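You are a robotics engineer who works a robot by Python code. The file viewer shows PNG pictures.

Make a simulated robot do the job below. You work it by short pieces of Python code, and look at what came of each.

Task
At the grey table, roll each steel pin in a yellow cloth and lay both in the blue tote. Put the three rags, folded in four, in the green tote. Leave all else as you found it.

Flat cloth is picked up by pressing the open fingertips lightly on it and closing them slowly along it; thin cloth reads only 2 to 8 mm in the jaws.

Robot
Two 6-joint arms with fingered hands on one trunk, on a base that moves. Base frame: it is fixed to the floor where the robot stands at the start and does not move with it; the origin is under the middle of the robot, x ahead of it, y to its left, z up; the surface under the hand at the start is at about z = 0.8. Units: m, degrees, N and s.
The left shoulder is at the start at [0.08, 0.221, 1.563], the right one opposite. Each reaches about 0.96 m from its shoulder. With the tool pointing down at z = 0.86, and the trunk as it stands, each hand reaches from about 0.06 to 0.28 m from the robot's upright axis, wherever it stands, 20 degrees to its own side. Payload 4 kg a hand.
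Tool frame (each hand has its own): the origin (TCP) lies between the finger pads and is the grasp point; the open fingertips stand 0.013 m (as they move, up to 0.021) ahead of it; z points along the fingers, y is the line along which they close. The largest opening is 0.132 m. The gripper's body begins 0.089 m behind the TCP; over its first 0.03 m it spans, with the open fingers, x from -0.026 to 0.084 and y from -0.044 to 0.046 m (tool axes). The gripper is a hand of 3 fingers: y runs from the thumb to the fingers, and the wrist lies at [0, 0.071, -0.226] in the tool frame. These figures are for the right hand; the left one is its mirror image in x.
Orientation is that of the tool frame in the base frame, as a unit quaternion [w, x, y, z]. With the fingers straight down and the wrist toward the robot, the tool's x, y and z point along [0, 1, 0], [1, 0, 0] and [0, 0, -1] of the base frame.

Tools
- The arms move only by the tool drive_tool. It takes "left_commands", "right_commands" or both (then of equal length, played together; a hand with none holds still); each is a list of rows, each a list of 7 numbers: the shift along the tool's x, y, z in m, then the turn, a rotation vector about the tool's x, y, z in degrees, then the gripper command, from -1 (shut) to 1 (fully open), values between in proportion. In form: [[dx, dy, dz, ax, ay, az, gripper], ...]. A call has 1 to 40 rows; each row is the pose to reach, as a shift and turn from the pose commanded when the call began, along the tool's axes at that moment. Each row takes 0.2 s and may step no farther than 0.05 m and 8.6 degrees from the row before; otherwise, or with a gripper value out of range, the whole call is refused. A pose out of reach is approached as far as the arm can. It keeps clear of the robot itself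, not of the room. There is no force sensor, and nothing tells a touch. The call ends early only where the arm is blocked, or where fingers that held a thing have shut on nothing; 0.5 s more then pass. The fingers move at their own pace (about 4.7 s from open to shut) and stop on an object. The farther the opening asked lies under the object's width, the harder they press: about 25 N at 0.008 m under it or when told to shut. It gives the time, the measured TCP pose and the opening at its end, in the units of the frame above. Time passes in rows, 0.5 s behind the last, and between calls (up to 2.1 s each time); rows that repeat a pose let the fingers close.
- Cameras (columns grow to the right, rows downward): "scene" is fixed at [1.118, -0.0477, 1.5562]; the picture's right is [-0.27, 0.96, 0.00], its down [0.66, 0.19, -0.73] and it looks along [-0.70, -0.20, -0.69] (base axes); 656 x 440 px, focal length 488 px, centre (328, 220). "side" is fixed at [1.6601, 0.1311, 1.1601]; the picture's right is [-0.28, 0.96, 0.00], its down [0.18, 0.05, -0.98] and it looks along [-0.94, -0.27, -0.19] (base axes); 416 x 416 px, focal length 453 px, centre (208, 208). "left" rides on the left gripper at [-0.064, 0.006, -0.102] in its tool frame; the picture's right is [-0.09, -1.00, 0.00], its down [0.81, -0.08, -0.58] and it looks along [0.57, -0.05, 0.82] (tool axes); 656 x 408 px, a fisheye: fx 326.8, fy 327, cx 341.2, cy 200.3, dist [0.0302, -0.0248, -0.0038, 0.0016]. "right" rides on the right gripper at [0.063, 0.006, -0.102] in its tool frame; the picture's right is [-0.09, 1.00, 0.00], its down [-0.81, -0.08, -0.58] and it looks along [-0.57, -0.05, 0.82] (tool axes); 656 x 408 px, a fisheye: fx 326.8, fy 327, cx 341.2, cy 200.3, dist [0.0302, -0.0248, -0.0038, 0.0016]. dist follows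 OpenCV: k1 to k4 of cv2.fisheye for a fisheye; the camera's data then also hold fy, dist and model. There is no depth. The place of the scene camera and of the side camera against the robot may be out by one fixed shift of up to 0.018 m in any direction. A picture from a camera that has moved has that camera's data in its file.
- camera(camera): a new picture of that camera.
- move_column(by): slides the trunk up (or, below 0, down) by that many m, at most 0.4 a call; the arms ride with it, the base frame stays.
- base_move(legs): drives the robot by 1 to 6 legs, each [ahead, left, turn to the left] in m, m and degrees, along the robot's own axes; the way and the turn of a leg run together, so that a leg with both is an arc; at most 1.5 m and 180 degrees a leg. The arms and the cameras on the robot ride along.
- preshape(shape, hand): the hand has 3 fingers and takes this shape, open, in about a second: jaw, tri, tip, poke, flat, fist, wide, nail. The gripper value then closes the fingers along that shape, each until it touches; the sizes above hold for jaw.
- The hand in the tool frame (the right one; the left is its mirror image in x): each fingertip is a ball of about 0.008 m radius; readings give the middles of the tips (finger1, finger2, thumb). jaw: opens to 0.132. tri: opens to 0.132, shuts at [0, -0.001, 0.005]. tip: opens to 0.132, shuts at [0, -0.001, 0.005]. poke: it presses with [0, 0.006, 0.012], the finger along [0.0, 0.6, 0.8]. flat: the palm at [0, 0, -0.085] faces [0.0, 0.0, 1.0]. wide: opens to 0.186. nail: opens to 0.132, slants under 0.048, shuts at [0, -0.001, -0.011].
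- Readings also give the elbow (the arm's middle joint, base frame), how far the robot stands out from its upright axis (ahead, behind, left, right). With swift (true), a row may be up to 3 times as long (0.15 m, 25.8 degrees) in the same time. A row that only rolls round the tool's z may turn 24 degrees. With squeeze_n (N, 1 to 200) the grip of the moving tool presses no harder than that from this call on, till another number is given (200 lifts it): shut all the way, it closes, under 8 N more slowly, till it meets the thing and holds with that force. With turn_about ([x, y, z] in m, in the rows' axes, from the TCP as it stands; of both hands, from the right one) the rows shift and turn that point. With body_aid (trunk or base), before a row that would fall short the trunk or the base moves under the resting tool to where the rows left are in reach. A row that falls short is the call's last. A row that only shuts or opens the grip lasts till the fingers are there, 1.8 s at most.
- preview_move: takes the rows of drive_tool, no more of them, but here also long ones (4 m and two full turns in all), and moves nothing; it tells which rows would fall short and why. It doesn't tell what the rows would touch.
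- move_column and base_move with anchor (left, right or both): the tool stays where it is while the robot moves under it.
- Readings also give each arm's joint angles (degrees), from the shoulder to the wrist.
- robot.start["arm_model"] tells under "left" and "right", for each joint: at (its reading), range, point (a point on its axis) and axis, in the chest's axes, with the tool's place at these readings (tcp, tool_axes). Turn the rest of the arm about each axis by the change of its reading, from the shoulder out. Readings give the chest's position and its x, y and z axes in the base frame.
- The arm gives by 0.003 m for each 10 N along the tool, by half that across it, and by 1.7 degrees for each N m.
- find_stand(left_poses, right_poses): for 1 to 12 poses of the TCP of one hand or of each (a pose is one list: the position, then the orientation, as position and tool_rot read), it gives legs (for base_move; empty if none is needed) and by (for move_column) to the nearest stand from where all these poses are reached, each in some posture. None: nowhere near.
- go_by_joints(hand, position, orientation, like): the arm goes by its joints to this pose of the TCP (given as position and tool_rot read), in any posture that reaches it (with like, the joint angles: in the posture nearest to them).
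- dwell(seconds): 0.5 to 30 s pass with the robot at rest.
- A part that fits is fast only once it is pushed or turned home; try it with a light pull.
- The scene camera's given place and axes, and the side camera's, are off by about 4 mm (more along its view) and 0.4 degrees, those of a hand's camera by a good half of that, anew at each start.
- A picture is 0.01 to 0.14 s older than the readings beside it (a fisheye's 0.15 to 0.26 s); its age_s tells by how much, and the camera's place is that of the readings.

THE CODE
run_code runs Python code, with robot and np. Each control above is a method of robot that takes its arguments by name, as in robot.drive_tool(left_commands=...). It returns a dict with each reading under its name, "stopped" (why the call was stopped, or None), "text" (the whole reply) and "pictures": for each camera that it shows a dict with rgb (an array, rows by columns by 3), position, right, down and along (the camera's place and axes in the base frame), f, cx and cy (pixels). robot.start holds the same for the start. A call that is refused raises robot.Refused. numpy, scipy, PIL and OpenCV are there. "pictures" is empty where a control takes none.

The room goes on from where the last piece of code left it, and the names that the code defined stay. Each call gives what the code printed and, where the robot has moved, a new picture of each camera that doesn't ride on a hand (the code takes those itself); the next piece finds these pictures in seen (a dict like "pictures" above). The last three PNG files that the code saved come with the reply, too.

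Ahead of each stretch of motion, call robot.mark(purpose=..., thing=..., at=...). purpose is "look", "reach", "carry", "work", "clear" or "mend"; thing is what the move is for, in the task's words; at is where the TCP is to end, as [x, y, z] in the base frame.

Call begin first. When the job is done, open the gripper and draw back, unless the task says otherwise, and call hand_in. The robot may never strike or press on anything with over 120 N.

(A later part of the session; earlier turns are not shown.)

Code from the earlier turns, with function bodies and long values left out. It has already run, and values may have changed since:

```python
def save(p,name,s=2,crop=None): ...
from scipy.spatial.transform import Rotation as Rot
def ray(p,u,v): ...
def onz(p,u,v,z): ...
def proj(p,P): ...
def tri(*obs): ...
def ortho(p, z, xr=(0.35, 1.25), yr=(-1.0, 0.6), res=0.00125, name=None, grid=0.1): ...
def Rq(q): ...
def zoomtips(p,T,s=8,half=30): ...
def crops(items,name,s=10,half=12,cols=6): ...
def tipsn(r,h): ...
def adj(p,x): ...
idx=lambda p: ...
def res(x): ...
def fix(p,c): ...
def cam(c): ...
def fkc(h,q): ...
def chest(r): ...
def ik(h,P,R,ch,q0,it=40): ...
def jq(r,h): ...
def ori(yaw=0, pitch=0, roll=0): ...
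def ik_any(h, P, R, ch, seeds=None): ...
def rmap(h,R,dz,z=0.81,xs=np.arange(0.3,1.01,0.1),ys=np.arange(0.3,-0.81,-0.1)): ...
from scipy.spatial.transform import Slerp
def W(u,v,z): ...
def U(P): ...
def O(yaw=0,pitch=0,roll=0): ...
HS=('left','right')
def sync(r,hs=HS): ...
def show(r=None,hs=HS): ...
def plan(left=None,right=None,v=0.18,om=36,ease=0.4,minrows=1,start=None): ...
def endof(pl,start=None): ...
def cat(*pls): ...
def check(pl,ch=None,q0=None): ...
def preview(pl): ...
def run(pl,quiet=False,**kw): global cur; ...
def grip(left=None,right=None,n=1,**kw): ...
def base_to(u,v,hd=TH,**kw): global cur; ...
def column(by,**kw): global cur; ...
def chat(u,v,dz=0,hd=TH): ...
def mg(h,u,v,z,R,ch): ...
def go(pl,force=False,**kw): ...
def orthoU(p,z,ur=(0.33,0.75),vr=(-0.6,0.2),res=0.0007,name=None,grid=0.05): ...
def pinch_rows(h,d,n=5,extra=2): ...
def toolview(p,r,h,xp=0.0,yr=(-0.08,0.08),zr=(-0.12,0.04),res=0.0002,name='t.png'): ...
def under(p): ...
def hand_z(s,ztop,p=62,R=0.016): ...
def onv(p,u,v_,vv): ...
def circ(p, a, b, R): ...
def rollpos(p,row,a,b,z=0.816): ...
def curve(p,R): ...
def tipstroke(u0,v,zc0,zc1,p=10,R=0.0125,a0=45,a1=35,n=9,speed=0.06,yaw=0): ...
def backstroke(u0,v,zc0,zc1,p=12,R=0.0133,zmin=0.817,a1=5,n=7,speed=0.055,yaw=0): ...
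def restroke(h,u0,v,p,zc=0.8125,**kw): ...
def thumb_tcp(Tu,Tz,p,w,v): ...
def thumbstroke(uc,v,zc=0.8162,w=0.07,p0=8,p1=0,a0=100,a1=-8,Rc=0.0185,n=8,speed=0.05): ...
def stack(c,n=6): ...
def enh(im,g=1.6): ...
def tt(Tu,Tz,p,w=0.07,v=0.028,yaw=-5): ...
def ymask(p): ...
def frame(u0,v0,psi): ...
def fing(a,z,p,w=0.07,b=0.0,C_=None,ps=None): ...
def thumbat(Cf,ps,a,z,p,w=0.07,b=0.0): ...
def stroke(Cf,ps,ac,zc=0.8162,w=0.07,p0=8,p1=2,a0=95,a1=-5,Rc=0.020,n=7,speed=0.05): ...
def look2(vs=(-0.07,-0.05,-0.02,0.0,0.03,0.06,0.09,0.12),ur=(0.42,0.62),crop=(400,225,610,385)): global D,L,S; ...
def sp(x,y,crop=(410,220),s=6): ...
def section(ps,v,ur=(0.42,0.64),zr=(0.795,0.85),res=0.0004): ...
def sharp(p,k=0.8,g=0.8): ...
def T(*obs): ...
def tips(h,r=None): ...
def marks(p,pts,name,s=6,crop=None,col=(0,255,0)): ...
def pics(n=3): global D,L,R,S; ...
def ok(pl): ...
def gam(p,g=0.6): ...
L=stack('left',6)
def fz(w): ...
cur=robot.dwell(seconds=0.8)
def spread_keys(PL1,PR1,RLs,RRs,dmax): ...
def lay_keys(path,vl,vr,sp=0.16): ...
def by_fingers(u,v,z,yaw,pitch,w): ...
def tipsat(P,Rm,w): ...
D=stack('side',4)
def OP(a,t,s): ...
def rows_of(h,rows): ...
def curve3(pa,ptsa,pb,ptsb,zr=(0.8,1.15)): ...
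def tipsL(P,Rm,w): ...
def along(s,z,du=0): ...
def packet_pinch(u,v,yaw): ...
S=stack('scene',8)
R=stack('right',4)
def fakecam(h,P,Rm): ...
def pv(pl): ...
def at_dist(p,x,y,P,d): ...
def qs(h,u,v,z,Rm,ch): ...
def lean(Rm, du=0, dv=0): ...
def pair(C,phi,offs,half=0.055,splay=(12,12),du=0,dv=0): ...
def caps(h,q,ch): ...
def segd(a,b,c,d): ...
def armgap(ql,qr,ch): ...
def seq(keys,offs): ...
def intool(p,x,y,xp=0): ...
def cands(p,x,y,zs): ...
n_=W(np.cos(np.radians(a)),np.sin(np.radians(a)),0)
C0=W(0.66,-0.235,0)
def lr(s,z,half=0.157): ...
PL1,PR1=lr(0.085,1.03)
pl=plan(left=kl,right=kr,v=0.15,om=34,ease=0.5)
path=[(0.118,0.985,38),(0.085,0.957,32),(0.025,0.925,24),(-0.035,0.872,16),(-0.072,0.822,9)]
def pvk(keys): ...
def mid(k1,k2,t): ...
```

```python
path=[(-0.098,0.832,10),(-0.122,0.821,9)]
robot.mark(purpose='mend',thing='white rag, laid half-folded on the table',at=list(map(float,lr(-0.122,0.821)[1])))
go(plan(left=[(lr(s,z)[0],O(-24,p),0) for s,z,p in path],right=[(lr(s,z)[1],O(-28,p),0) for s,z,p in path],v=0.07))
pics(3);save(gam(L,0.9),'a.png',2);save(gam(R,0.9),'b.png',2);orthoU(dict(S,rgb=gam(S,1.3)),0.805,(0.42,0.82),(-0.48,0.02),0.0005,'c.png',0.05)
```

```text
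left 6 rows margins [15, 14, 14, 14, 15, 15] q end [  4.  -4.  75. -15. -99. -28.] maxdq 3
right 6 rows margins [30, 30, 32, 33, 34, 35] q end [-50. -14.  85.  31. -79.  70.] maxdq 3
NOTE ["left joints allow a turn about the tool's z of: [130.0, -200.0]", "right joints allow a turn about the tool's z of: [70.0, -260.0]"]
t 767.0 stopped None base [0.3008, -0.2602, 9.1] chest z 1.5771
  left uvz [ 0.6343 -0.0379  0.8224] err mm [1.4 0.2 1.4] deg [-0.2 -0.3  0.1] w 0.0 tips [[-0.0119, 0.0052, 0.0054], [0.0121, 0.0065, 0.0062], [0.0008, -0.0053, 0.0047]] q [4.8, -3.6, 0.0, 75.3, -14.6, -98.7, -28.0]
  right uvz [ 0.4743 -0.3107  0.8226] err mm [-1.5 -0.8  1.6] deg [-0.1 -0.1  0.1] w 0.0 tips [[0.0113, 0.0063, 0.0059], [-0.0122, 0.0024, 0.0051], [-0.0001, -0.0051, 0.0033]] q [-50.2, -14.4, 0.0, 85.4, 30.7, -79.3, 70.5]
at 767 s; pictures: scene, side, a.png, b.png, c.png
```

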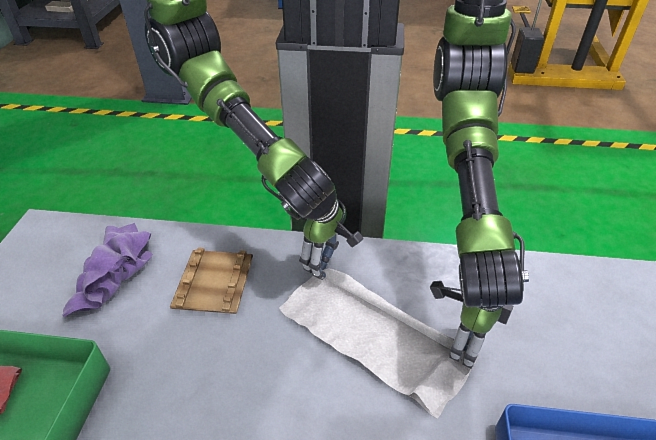

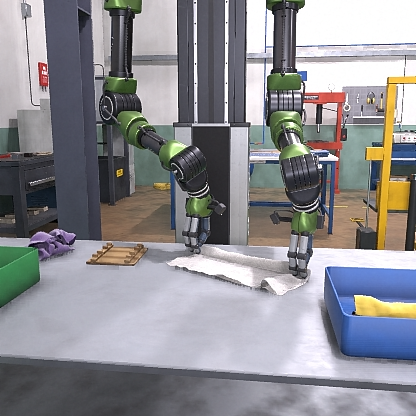

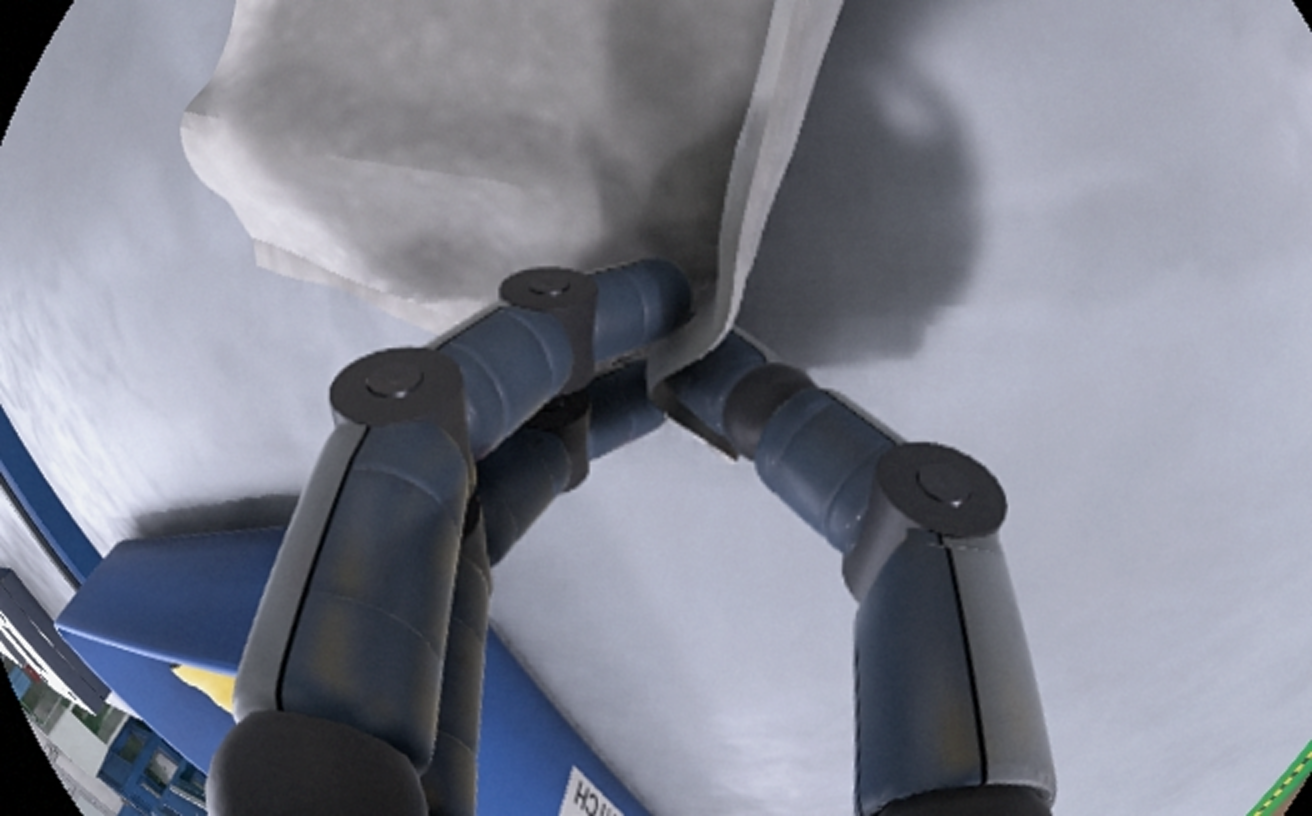

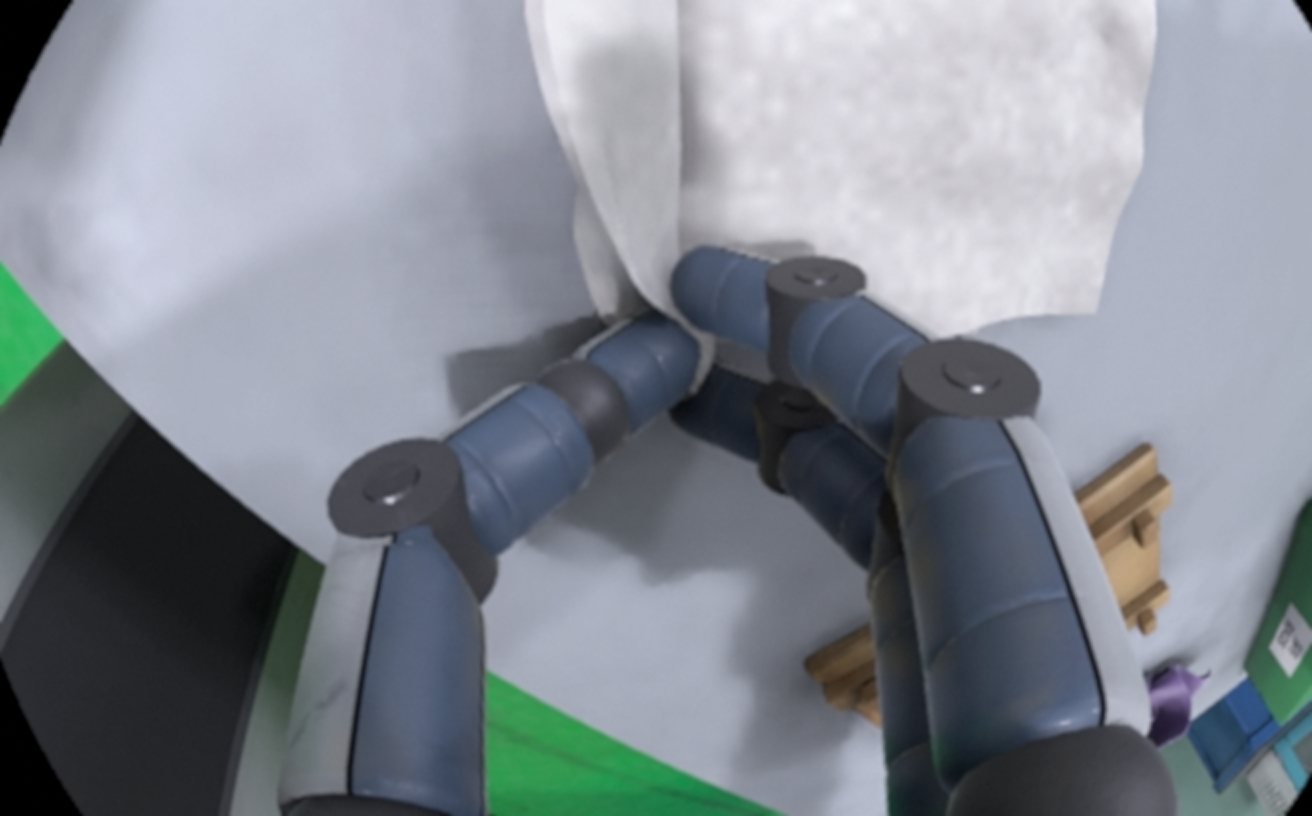

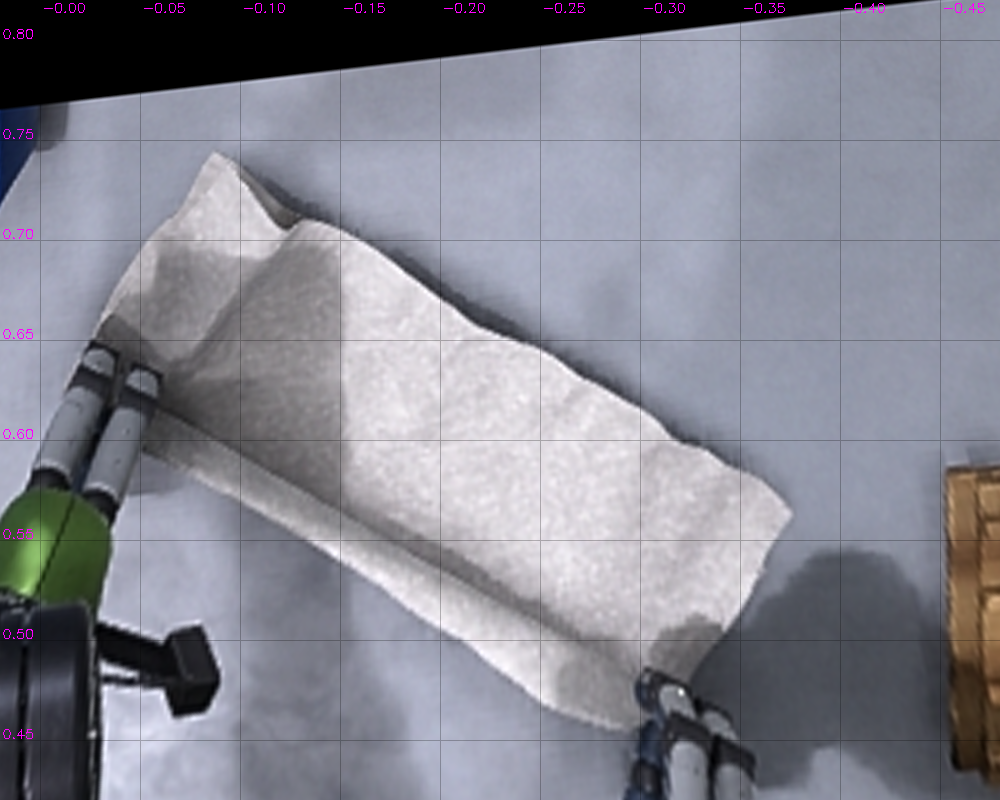

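```python
for pr in (30,22,14):
    path=[(-0.128,0.828,pr*0.7+3,0.028,0.012),(-0.165,0.83,pr,0.028,0.05),(-0.168,0.875,pr,0.04,0.1)]
    pl=plan(left=[(lr(s,z)[0],O(-24,p),w,sp) for s,z,p,w,sp in path],right=[(lr(s,z)[1],O(-28,p),w,sp) for s,z,p,w,sp in path],ease=0.3)
    r=pv(pl);print(pr,r)
    if r=='ok': break
robot.mark(purpose='clear',thing='white rag, half-folded',at=list(map(float,lr(-0.168,0.875)[1])))
go(pl)
pics(3);save(gam(L,0.9),'a.png',2);save(gam(R,0.9),'b.png',2);orthoU(dict(S,rgb=gam(S,1.3)),0.805,(0.38,0.78),(-0.48,0.02),0.0005,'c.png',0.05)
```

```text
30 ok
left 12 rows margins [16, 19, 22, 26, 29, 31, 33, 35, 36, 34, 31, 29] q end [ 22. -22. 100.  -7. -85. -46.] maxdq 5
right 12 rows margins [36, 38, 40, 42, 41, 38, 34, 30, 28, 28, 27, 27] q end [-79. -16.  95.  10. -77. 106.] maxdq 5
NOTE ["left joints allow a turn about the tool's z of: [70.0, -180.0]", "right joints allow a turn about the tool's z of: [50.0, -60.0]"]
t 769.8 stopped None base [0.3008, -0.2602, 9.1] chest z 1.577
  left uvz [ 0.5939 -0.0147  0.8761] err mm [0.9 0.3 1.1] deg [-0.1 -0.1 -0.3] w 0.04 tips [[-0.0125, 0.0284, 0.0048], [0.0114, 0.0283, 0.0053], [-0.0001, -0.0284, 0.0041]] q [22.5, -21.3, 0.0, 99.5, -7.3, -84.9, -46.3]
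  right uvz [ 0.4333 -0.2881  0.8762] err mm [-2.7 -1.1  1.2] deg [0.1 0.  0.1] w 0.0396 tips [[0.0119, 0.0278, 0.0048], [-0.0118, 0.0283, 0.0045], [0.0001, -0.0296, 0.0036]] q [-79.6, -16.0, 0.0, 95.6, 9.8, -76.5, 106.0]
at 770 s; pictures: scene, side, a.png, b.png, c.png
```

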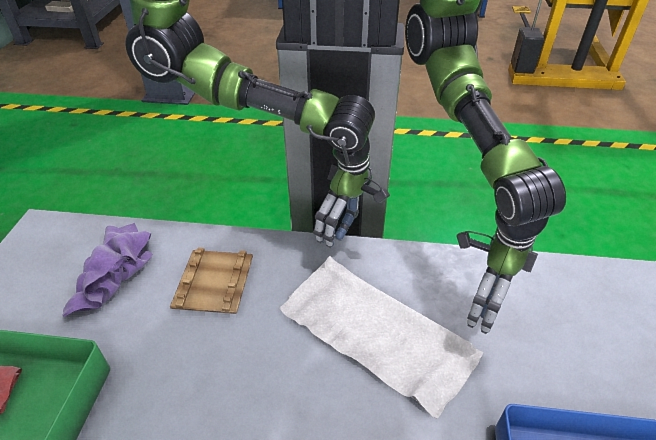

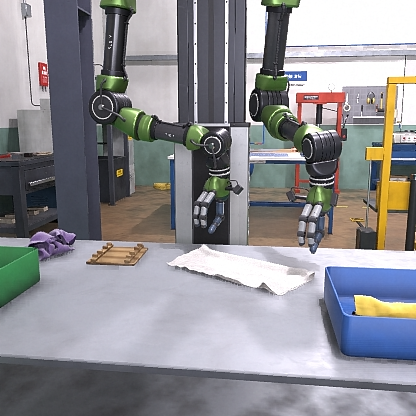

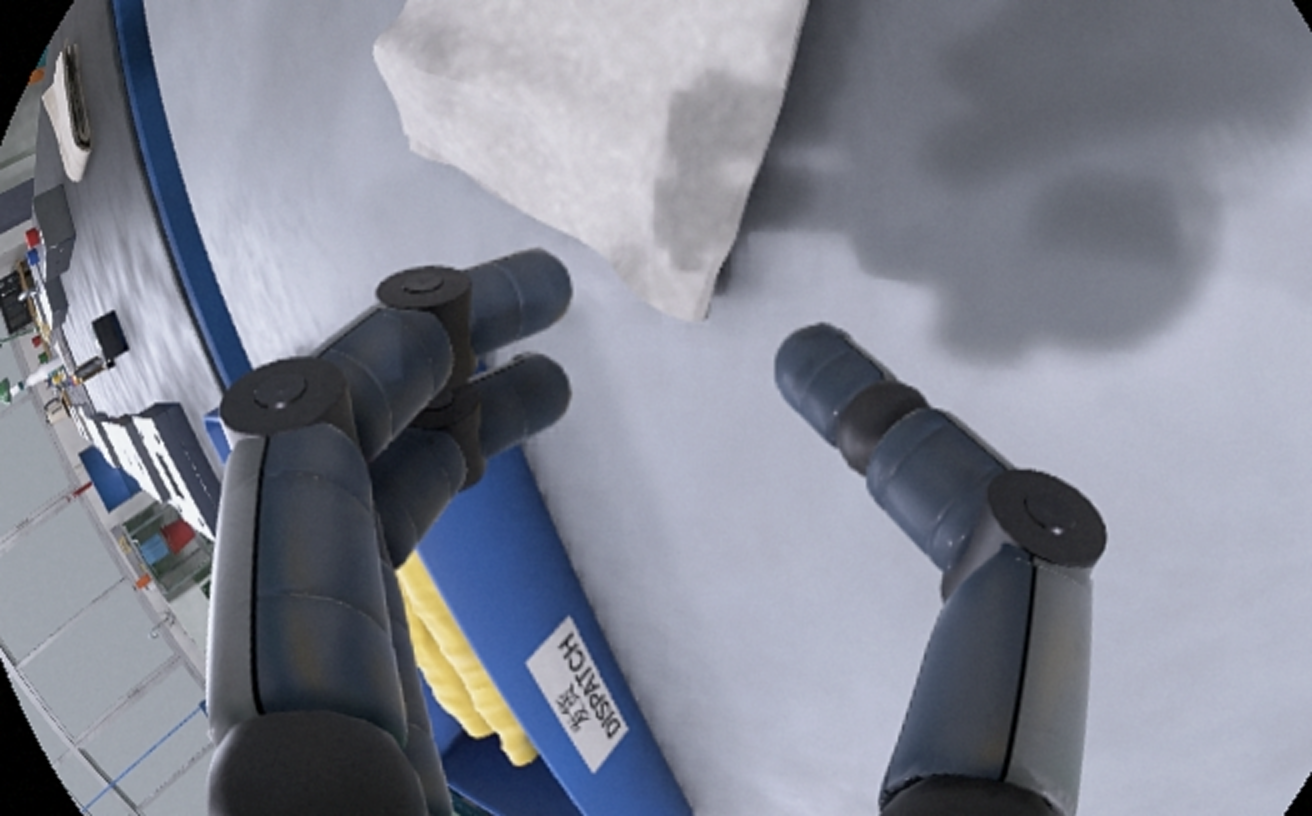

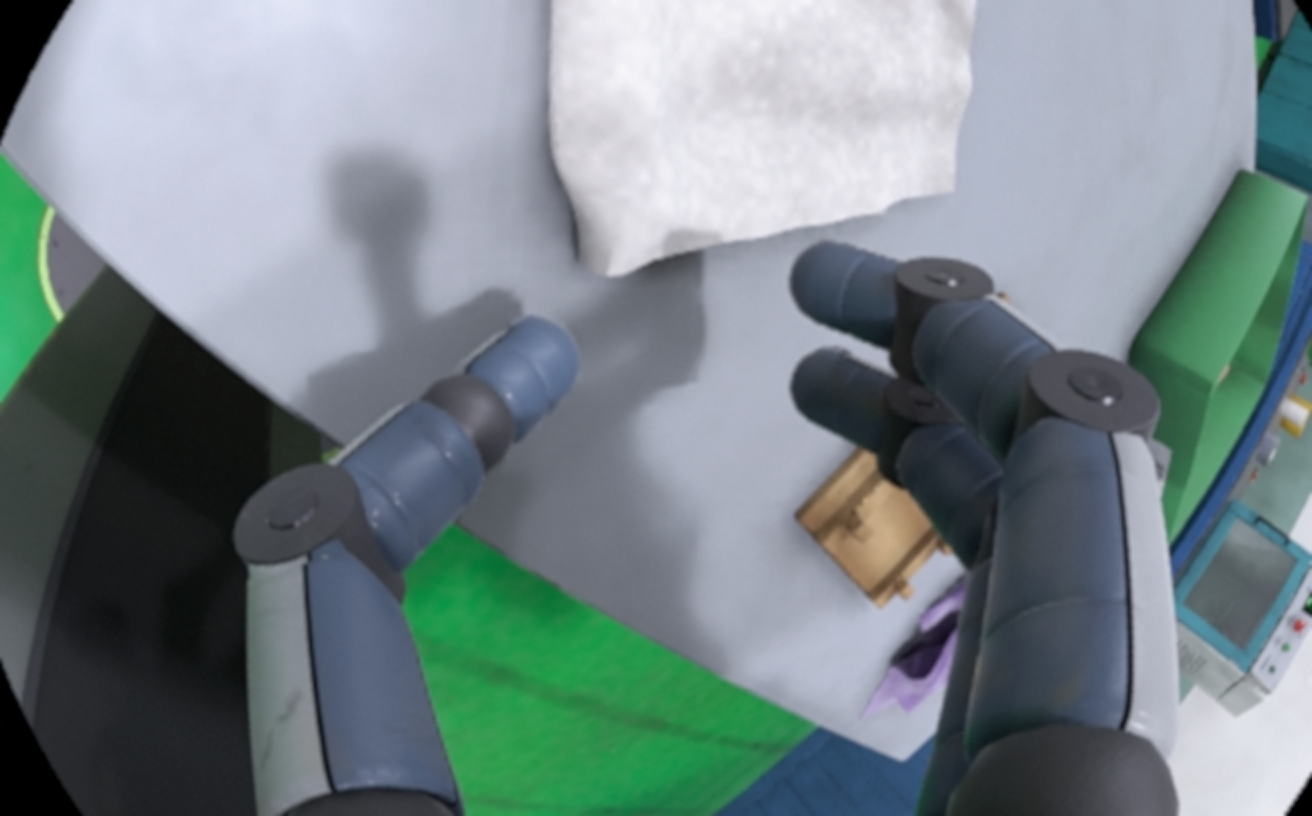

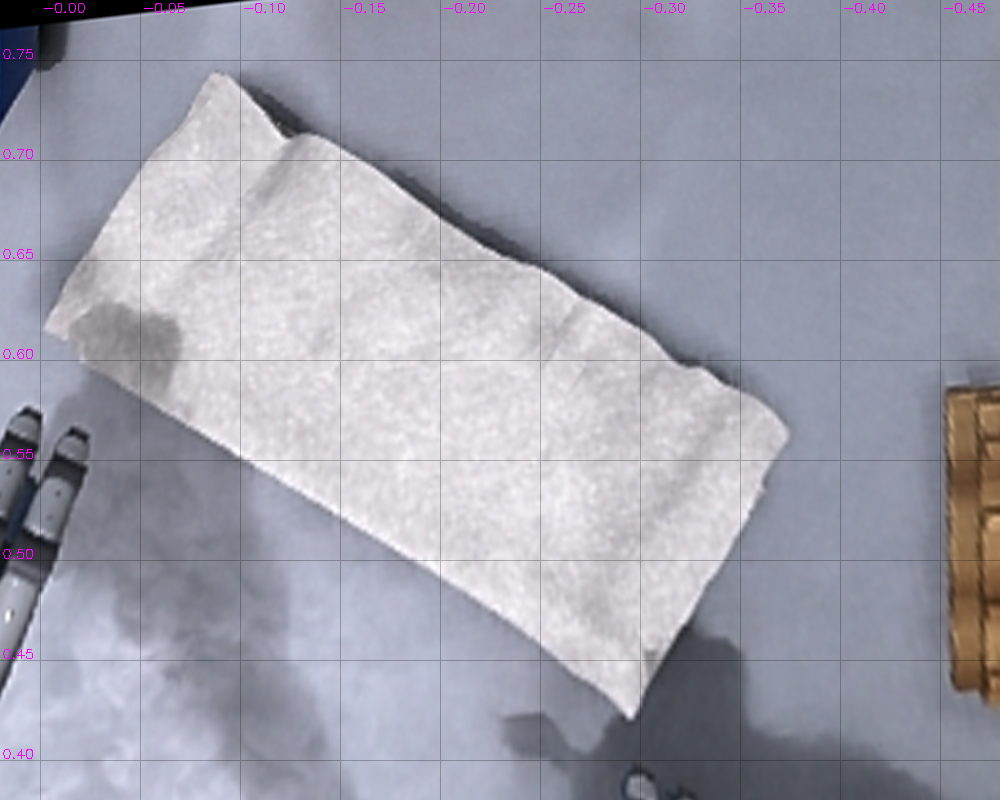

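```python
pics(6)
save(gam(D,1.0),'a.png',8,(160,235,325,305));save(gam(S,1.0),'b.png',6,(270,245,490,425));orthoU(dict(R,rgb=gam(R,1.5)),0.803,(0.38,0.64),(-0.42,-0.16),0.0003,'c.png',0.025)
```

```text
at 770 s; pictures: a.png, b.png, c.png
```

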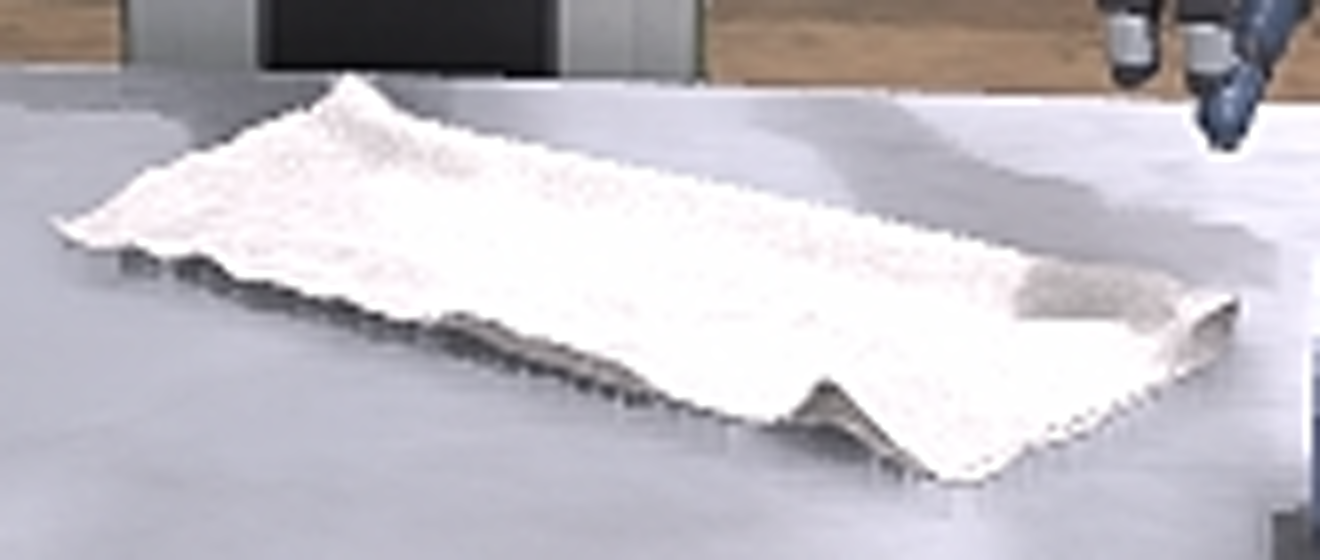

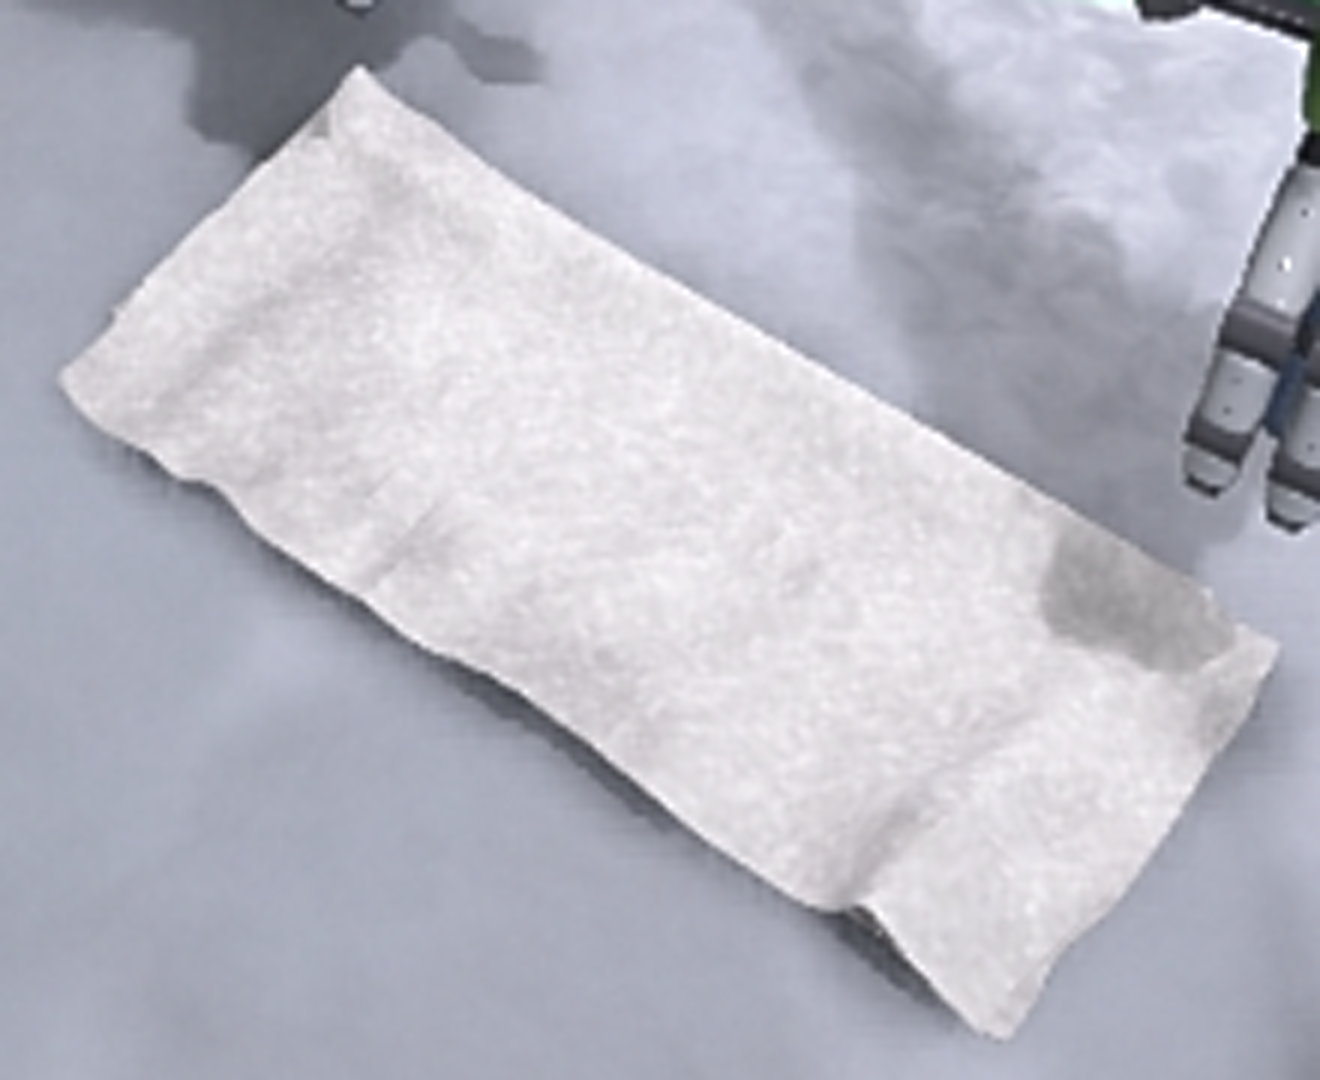

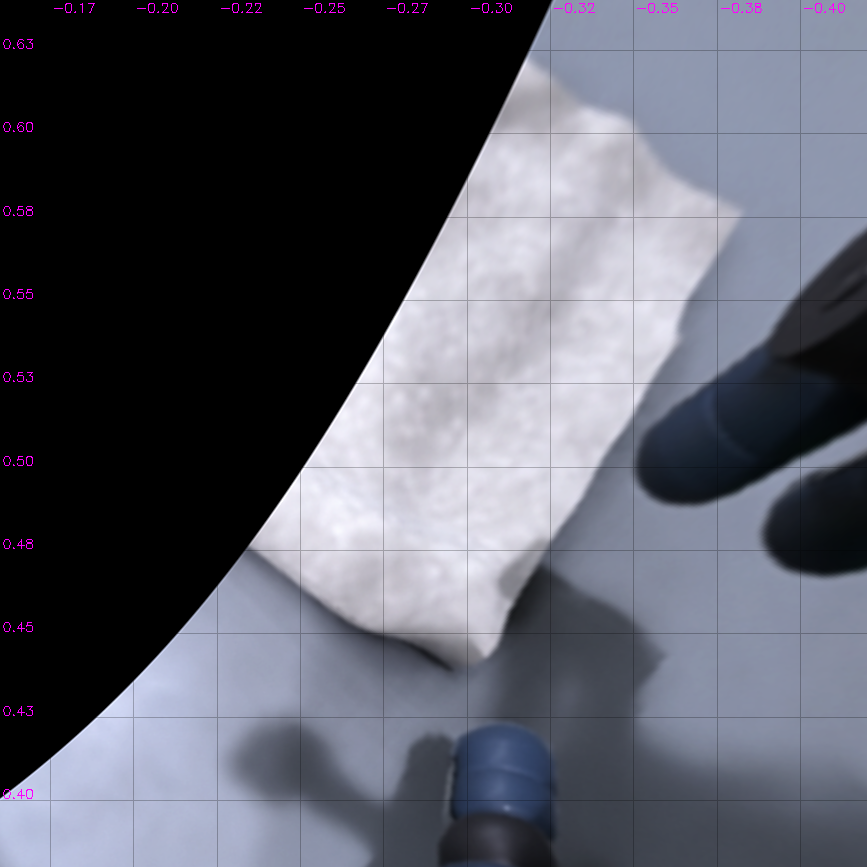

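```python
def gaps(pl,ch=None,q0=None):
    ch=ch or chest(cur);q={h:(jq(cur,h) if q0 is None else q0[h]) for h in HS};o=[]
    for i in range(len(pl['left'])):
        for h in HS: q[h]=ik(h,*pl[h][i][:2],ch,q[h])[0]
        o.append(int(1000*armgap(q['left'],q['right'],ch)[0]))
    print('gaps',o)
def pair2(C,phi,half,splay=13,pitch=0,du=0,dv=0,yoff=(90,90)):
    d=W(np.cos(np.radians(phi)),np.sin(np.radians(phi)),0);o={}
    for h,sg,of in (('left',1,yoff[0]),('right',-1,yoff[1])):
        Rm=Rot.from_rotvec(np.cross([0,0,1],d*sg)*np.radians(splay)).as_matrix()@O(phi+of,pitch)
        o[h]=(W(*C)+sg*half*d,lean(Rm,du,dv))
    return o
def keys2(lst):
    return {h:[(k[h][0],k[h][1],w,sp) for k,w,sp in lst] for h in HS}
Cw=(0.587,-0.1845);ph=149;hf=0.046
kH=pair2((*Cw,0.862),ph,hf,pitch=3.5)
pl=plan(left=[(W(0.585,-0.075,0.89),lean(O(-70,10),-8,6),0.05),(*kH['left'],0.05)],right=[(W(0.555,-0.275,0.89),lean(O(-75,10),0,-4),0.05),(*kH['right'],0.05)],v=0.16,om=42)
check(pl);gaps(pl);print(pv(pl))
k=pair2((*Cw,0.8135),ph,hf,pitch=3.5)
for h in HS: print(U(np.array(tipsat(*k[h],0.05))).round(4))
```

```text
left 15 rows margins [29, 29, 29, 29, 29, 29, 30, 31, 34, 37, 39, 38, 38, 37, 37] q end [-38. -28. 100. -41. -69. -66.] maxdq 7
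right 15 rows margins [29, 35, 40, 41, 42, 43, 45, 47, 49, 49, 43, 36, 29, 24, 23] q end [-38.   3.  73.  31. -48. 149.] maxdq 7
gaps [88, 97, 103, 110, 120, 112, 105, 88, 63, 45, 44, 50, 50, 49, 48]
ok
[[ 0.5409 -0.1962  0.8128]
 [ 0.5208 -0.1841  0.8074]
 [ 0.5664 -0.1322  0.8076]]
[[ 0.6184 -0.2428  0.8074]
 [ 0.5983 -0.2307  0.8128]
 [ 0.6429 -0.1782  0.8076]]
at 770 s; pictures: scene, side
```

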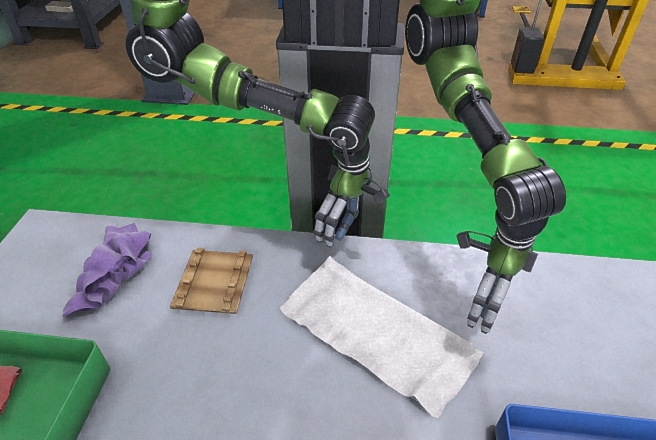

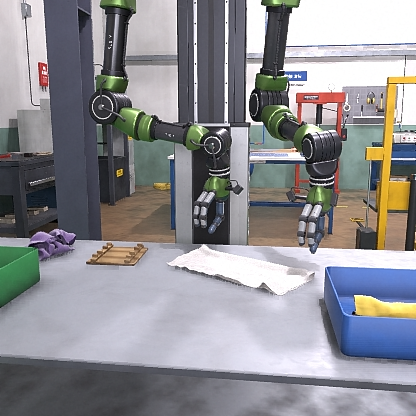

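```python
kH=pair2((*Cw,0.86),ph,hf,splay=10.5,pitch=3)
pl=plan(left=[(W(0.585,-0.075,0.89),lean(O(-70,10),-8,6),0.05),(*kH['left'],0.05)],right=[(W(0.555,-0.275,0.89),lean(O(-75,10),0,-4),0.05),(*kH['right'],0.05)],v=0.16,om=42)
gaps(pl)
robot.mark(purpose='reach',thing='white rag, middle of the half-folded strip',at=list(map(float,pair2((*Cw,0.815),ph,hf)['right'][0])))
go(pl)
pics(4);save(gam(L,1.2),'a.png',2);save(gam(R,1.2),'b.png',2)
```

```text
gaps [88, 97, 103, 110, 120, 112, 105, 87, 62, 44, 41, 37, 34, 35, 36]
left 15 rows margins [29, 29, 29, 29, 29, 29, 30, 31, 34, 36, 38, 39, 39, 39, 39] q end [-38. -27.  99. -40. -72. -67.] maxdq 7
right 15 rows margins [29, 35, 40, 41, 42, 43, 45, 47, 50, 49, 43, 36, 29, 23, 21] q end [-39.   2.  74.  28. -46. 150.] maxdq 7
NOTE ["left joints allow a turn about the tool's z of: [60.0, -270.0]", "right joints allow a turn about the tool's z of: [10.0, -330.0]"]
t 773.4 stopped None base [0.3008, -0.2602, 9.1] chest z 1.5771
  left uvz [ 0.5483 -0.1593  0.8608] err mm [0.7 1.6 0.8] deg [-0.3 -0.2 -0.2] w 0.0493 tips [[-0.0123, 0.0338, 0.0045], [0.0119, 0.0329, 0.0054], [-0.0003, -0.0341, 0.0041]] q [-36.9, -27.1, 0.0, 99.5, -40.3, -70.8, -67.9]
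  right uvz [ 0.6234 -0.2085  0.8611] err mm [-3.  -0.3  1.1] deg [-0.3  0.1  0.3] w 0.0493 tips [[0.012, 0.0326, 0.0051], [-0.0122, 0.0332, 0.005], [-0.0005, -0.0335, 0.0039]] q [-39.8, 2.3, 0.0, 74.2, 27.2, -46.4, 151.1]
at 773 s; pictures: scene, side, a.png, b.png
```

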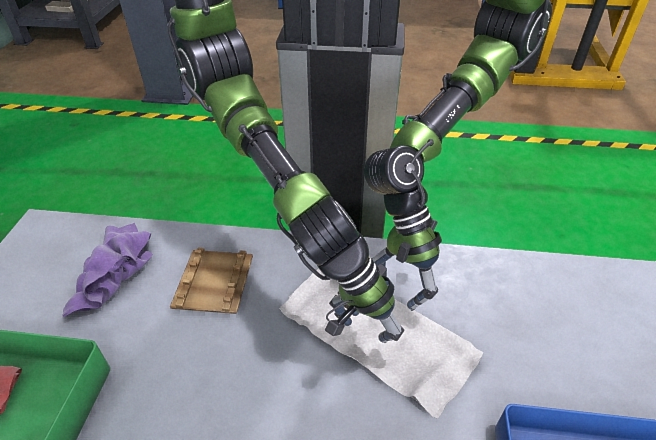

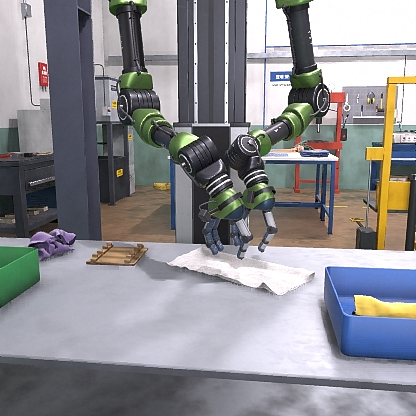

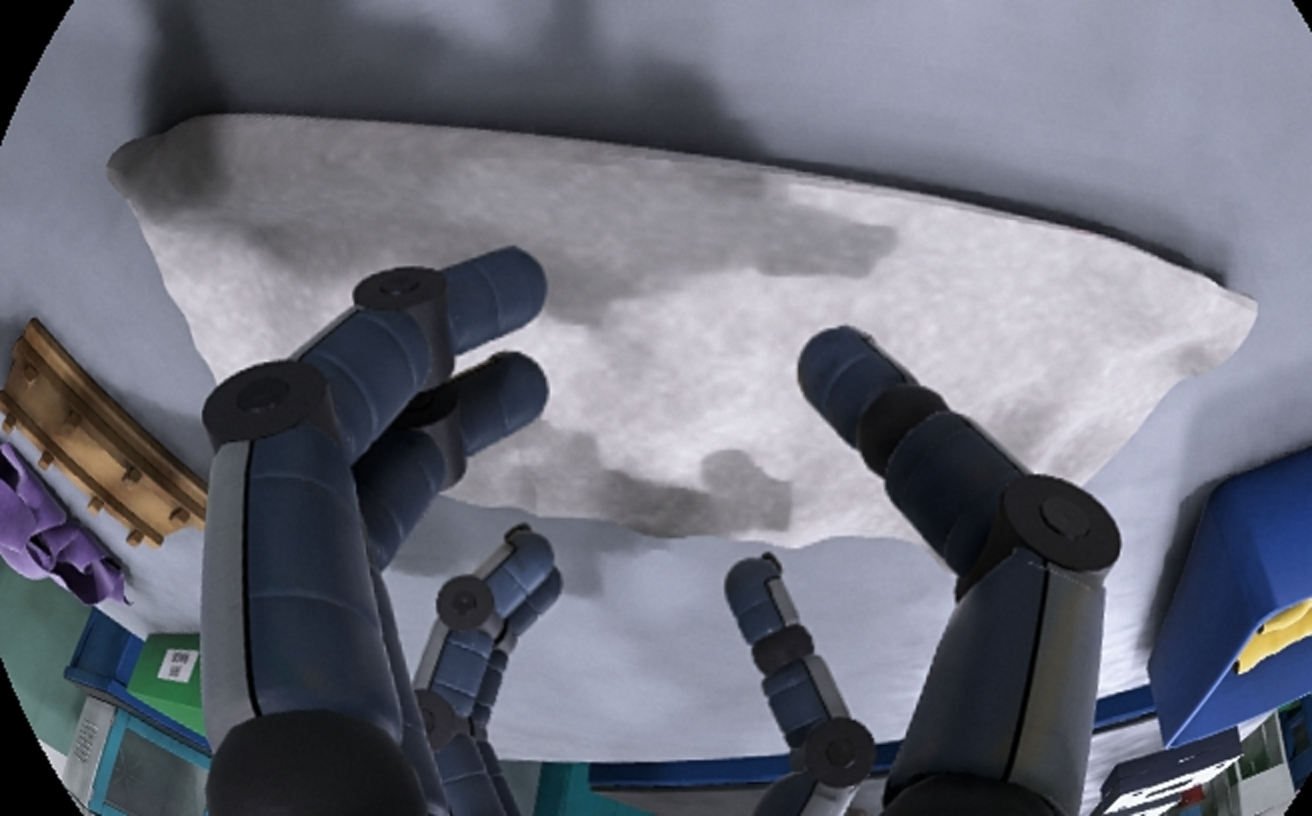

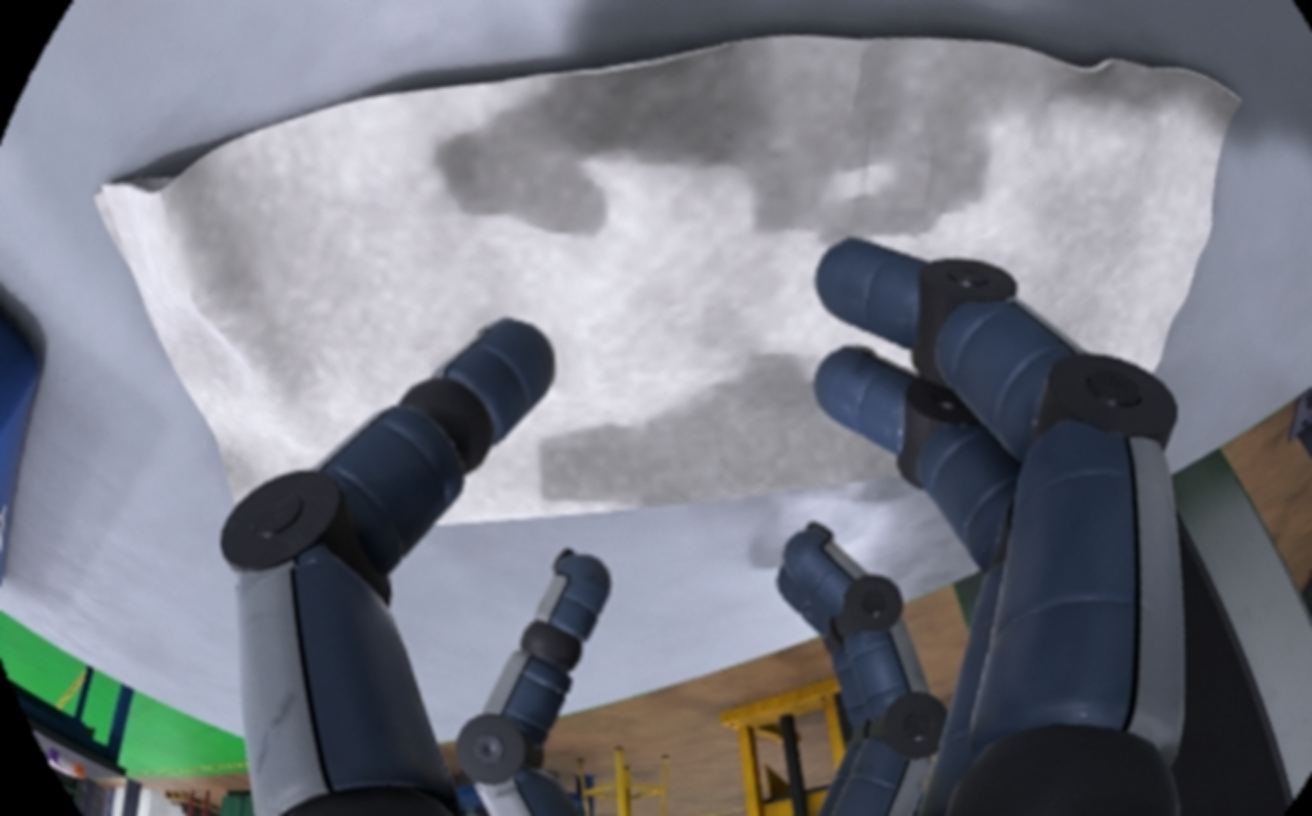

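```python
a=ph-180;n_=W(np.cos(np.radians(a)),np.sin(np.radians(a)),0);t_=W(-np.sin(np.radians(a)),np.cos(np.radians(a)),0);Cc=W(*Cw,0)
nt=lambda P:(round(float((P-Cc)@n_),4),round(float((P-Cc)@t_),4),round(float(P[2]),4))
for nm,obs in (('tube R',((L,54,83),(S,330,256))),('tube L',((L,628,151),(S,483,353))),('far L',((R,48,97),(S,437,418))),('far R',((R,620,50),(S,280,308)))):
    P,res=tri(*obs);print(nm,nt(P),res)
print('tube edge');[print(nt(P)) for P in curve3(L,[(250,65),(330,75),(400,86)],R,[(200,263),(270,260),(330,253),(400,246),(440,240)],(0.795,0.84))]
print('far edge');[print(nt(P)) for P in curve3(R,[(270,37),(330,28),(400,17)],L,[(220,248),(280,258),(320,267),(390,274),(440,269)],(0.795,0.84))]
```

```text
tube R (-0.0709, -0.1688, 0.8235) [0.0015 0.0015]
tube L (-0.0607, 0.1722, 0.8151) [0.0005 0.0005]
far L (0.0853, 0.1635, 0.8033) [0.0018 0.0018]
far R (0.0822, -0.1702, 0.812) [0.001 0.001]
tube edge
(250, 65) [ 0.504 -0.187  0.811] 0.1
(330, 75) [ 0.525 -0.157  0.812] 0.2
(400, 86) [ 0.542 -0.13   0.813] 0.4
(-0.0697, -0.0453, 0.811)
(-0.0677, -0.008, 0.812)
(-0.0667, 0.0236, 0.813)
far edge
(270, 37) [ 0.672 -0.211  0.812] 0.7
(330, 28) [ 0.66  -0.233  0.812] 0.8
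(400, 17) [ 0.645 -0.26   0.808] 0.7
(0.0866, 0.0214, 0.812)
(0.0871, -0.004, 0.812)
(0.089, -0.0345, 0.808)
at 773 s; pictures: none, as the robot has not moved
```

```python
hf=0.0445;Cw2=tuple(U(Cc-0.001*n_+0.002*t_)[:2])
k0=pair2((*Cw2,0.8135),ph,hf,splay=10.5,pitch=3)
pl=plan(**keys2([(k0,0.05,0.06)]))
for i in range(10):
    k=pair2((*Cw2,0.8135),ph,hf,splay=10.5,pitch=3+3*min(1,(i+1)/8))
    for h in HS: pl[h].append((k[h][0],k[h][1],0.0))
gaps(pl)
go(pl,squeeze_n=20)
pics(2);save(gam(R,1.0),'c.png',2)
k1=pair2((*Cw2,0.868),ph,hf,splay=10.5,pitch=3)
robot.mark(purpose='work',thing='white rag, second fold',at=list(map(float,k1['right'][0])))
go(plan(**keys2([(k1,0.0,0.07)])))
pics(3);save(gam(L,1.0),'a.png',2);save(gam(R,1.0),'b.png',2)
```

```text
gaps [35, 35, 34, 33, 33, 33, 33, 33, 33, 33, 33, 33, 33, 34, 34, 34]
left 16 rows margins [39, 39, 40, 41, 42, 42, 42, 42, 42, 42, 42, 42, 42, 42, 42, 42] q end [-34. -24.  89. -39. -63. -67.] maxdq 3
right 16 rows margins [21, 22, 24, 26, 27, 28, 27, 27, 26, 26, 26, 25, 25, 25, 25, 25] q end [-40.   8.  59.  30. -40. 147.] maxdq 3
NOTE ["left joints allow a turn about the tool's z of: [50.0, -280.0]", "right joints allow a turn about the tool's z of: [10.0, -70.0]"]
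t 777.2 stopped None base [0.3008, -0.2602, 9.1] chest z 1.577
  left uvz [ 0.5502 -0.1599  0.8177] err mm [ 1.2 -0.5  4.2] deg [-0.2 -0.4 -0.1] w 0.0061 tips [[-0.0124, 0.0074, 0.0052], [0.0118, 0.0056, 0.0047], [-0.0002, -0.0151, 0.0027]] q [-33.0, -24.1, 0.0, 90.1, -39.5, -62.6, -67.6]
  right uvz [ 0.6229 -0.2051  0.817 ] err mm [-2.5  0.1  3.5] deg [-0.   0.   0.1] w 0.0 tips [[0.0125, 0.0063, 0.0048], [-0.0124, 0.0059, 0.0055], [0.0002, -0.0121, 0.0041]] q [-40.7, 7.7, 0.0, 59.8, 29.0, -40.5, 147.7]
left 6 rows margins [41, 41, 40, 39, 39, 38] q end [-37. -27. 101. -40. -73. -69.] maxdq 3
right 6 rows margins [24, 23, 22, 21, 20, 20] q end [-40.   2.  75.  27. -47. 152.] maxdq 4
NOTE ["left joints allow a turn about the tool's z of: [50.0, -270.0]", "right joints allow a turn about the tool's z of: [10.0, -330.0]"]
t 779.2 stopped None base [0.3008, -0.2602, 9.1] chest z 1.5771
  left uvz [ 0.5493 -0.1583  0.8687] err mm [0.3 1.  0.7] deg [-0.  -0.1 -0. ] w 0.0058 tips [[-0.0117, 0.0042, 0.0042], [0.0129, 0.0044, 0.0047], [-0.0009, -0.0136, 0.0029]] q [-36.8, -27.5, 0.0, 101.1, -40.3, -71.9, -68.8]
  right uvz [ 0.6221 -0.2049  0.8694] err mm [-3.2  0.3  1.4] deg [0.  0.1 0. ] w 0.0 tips [[0.0125, 0.0063, 0.0048], [-0.0124, 0.0059, 0.0055], [0.0002, -0.0121, 0.0041]] q [-40.3, 1.9, 0.0, 76.1, 26.5, -47.3, 152.5]
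at 779 s; pictures: scene, side, c.png, a.png, b.png
```

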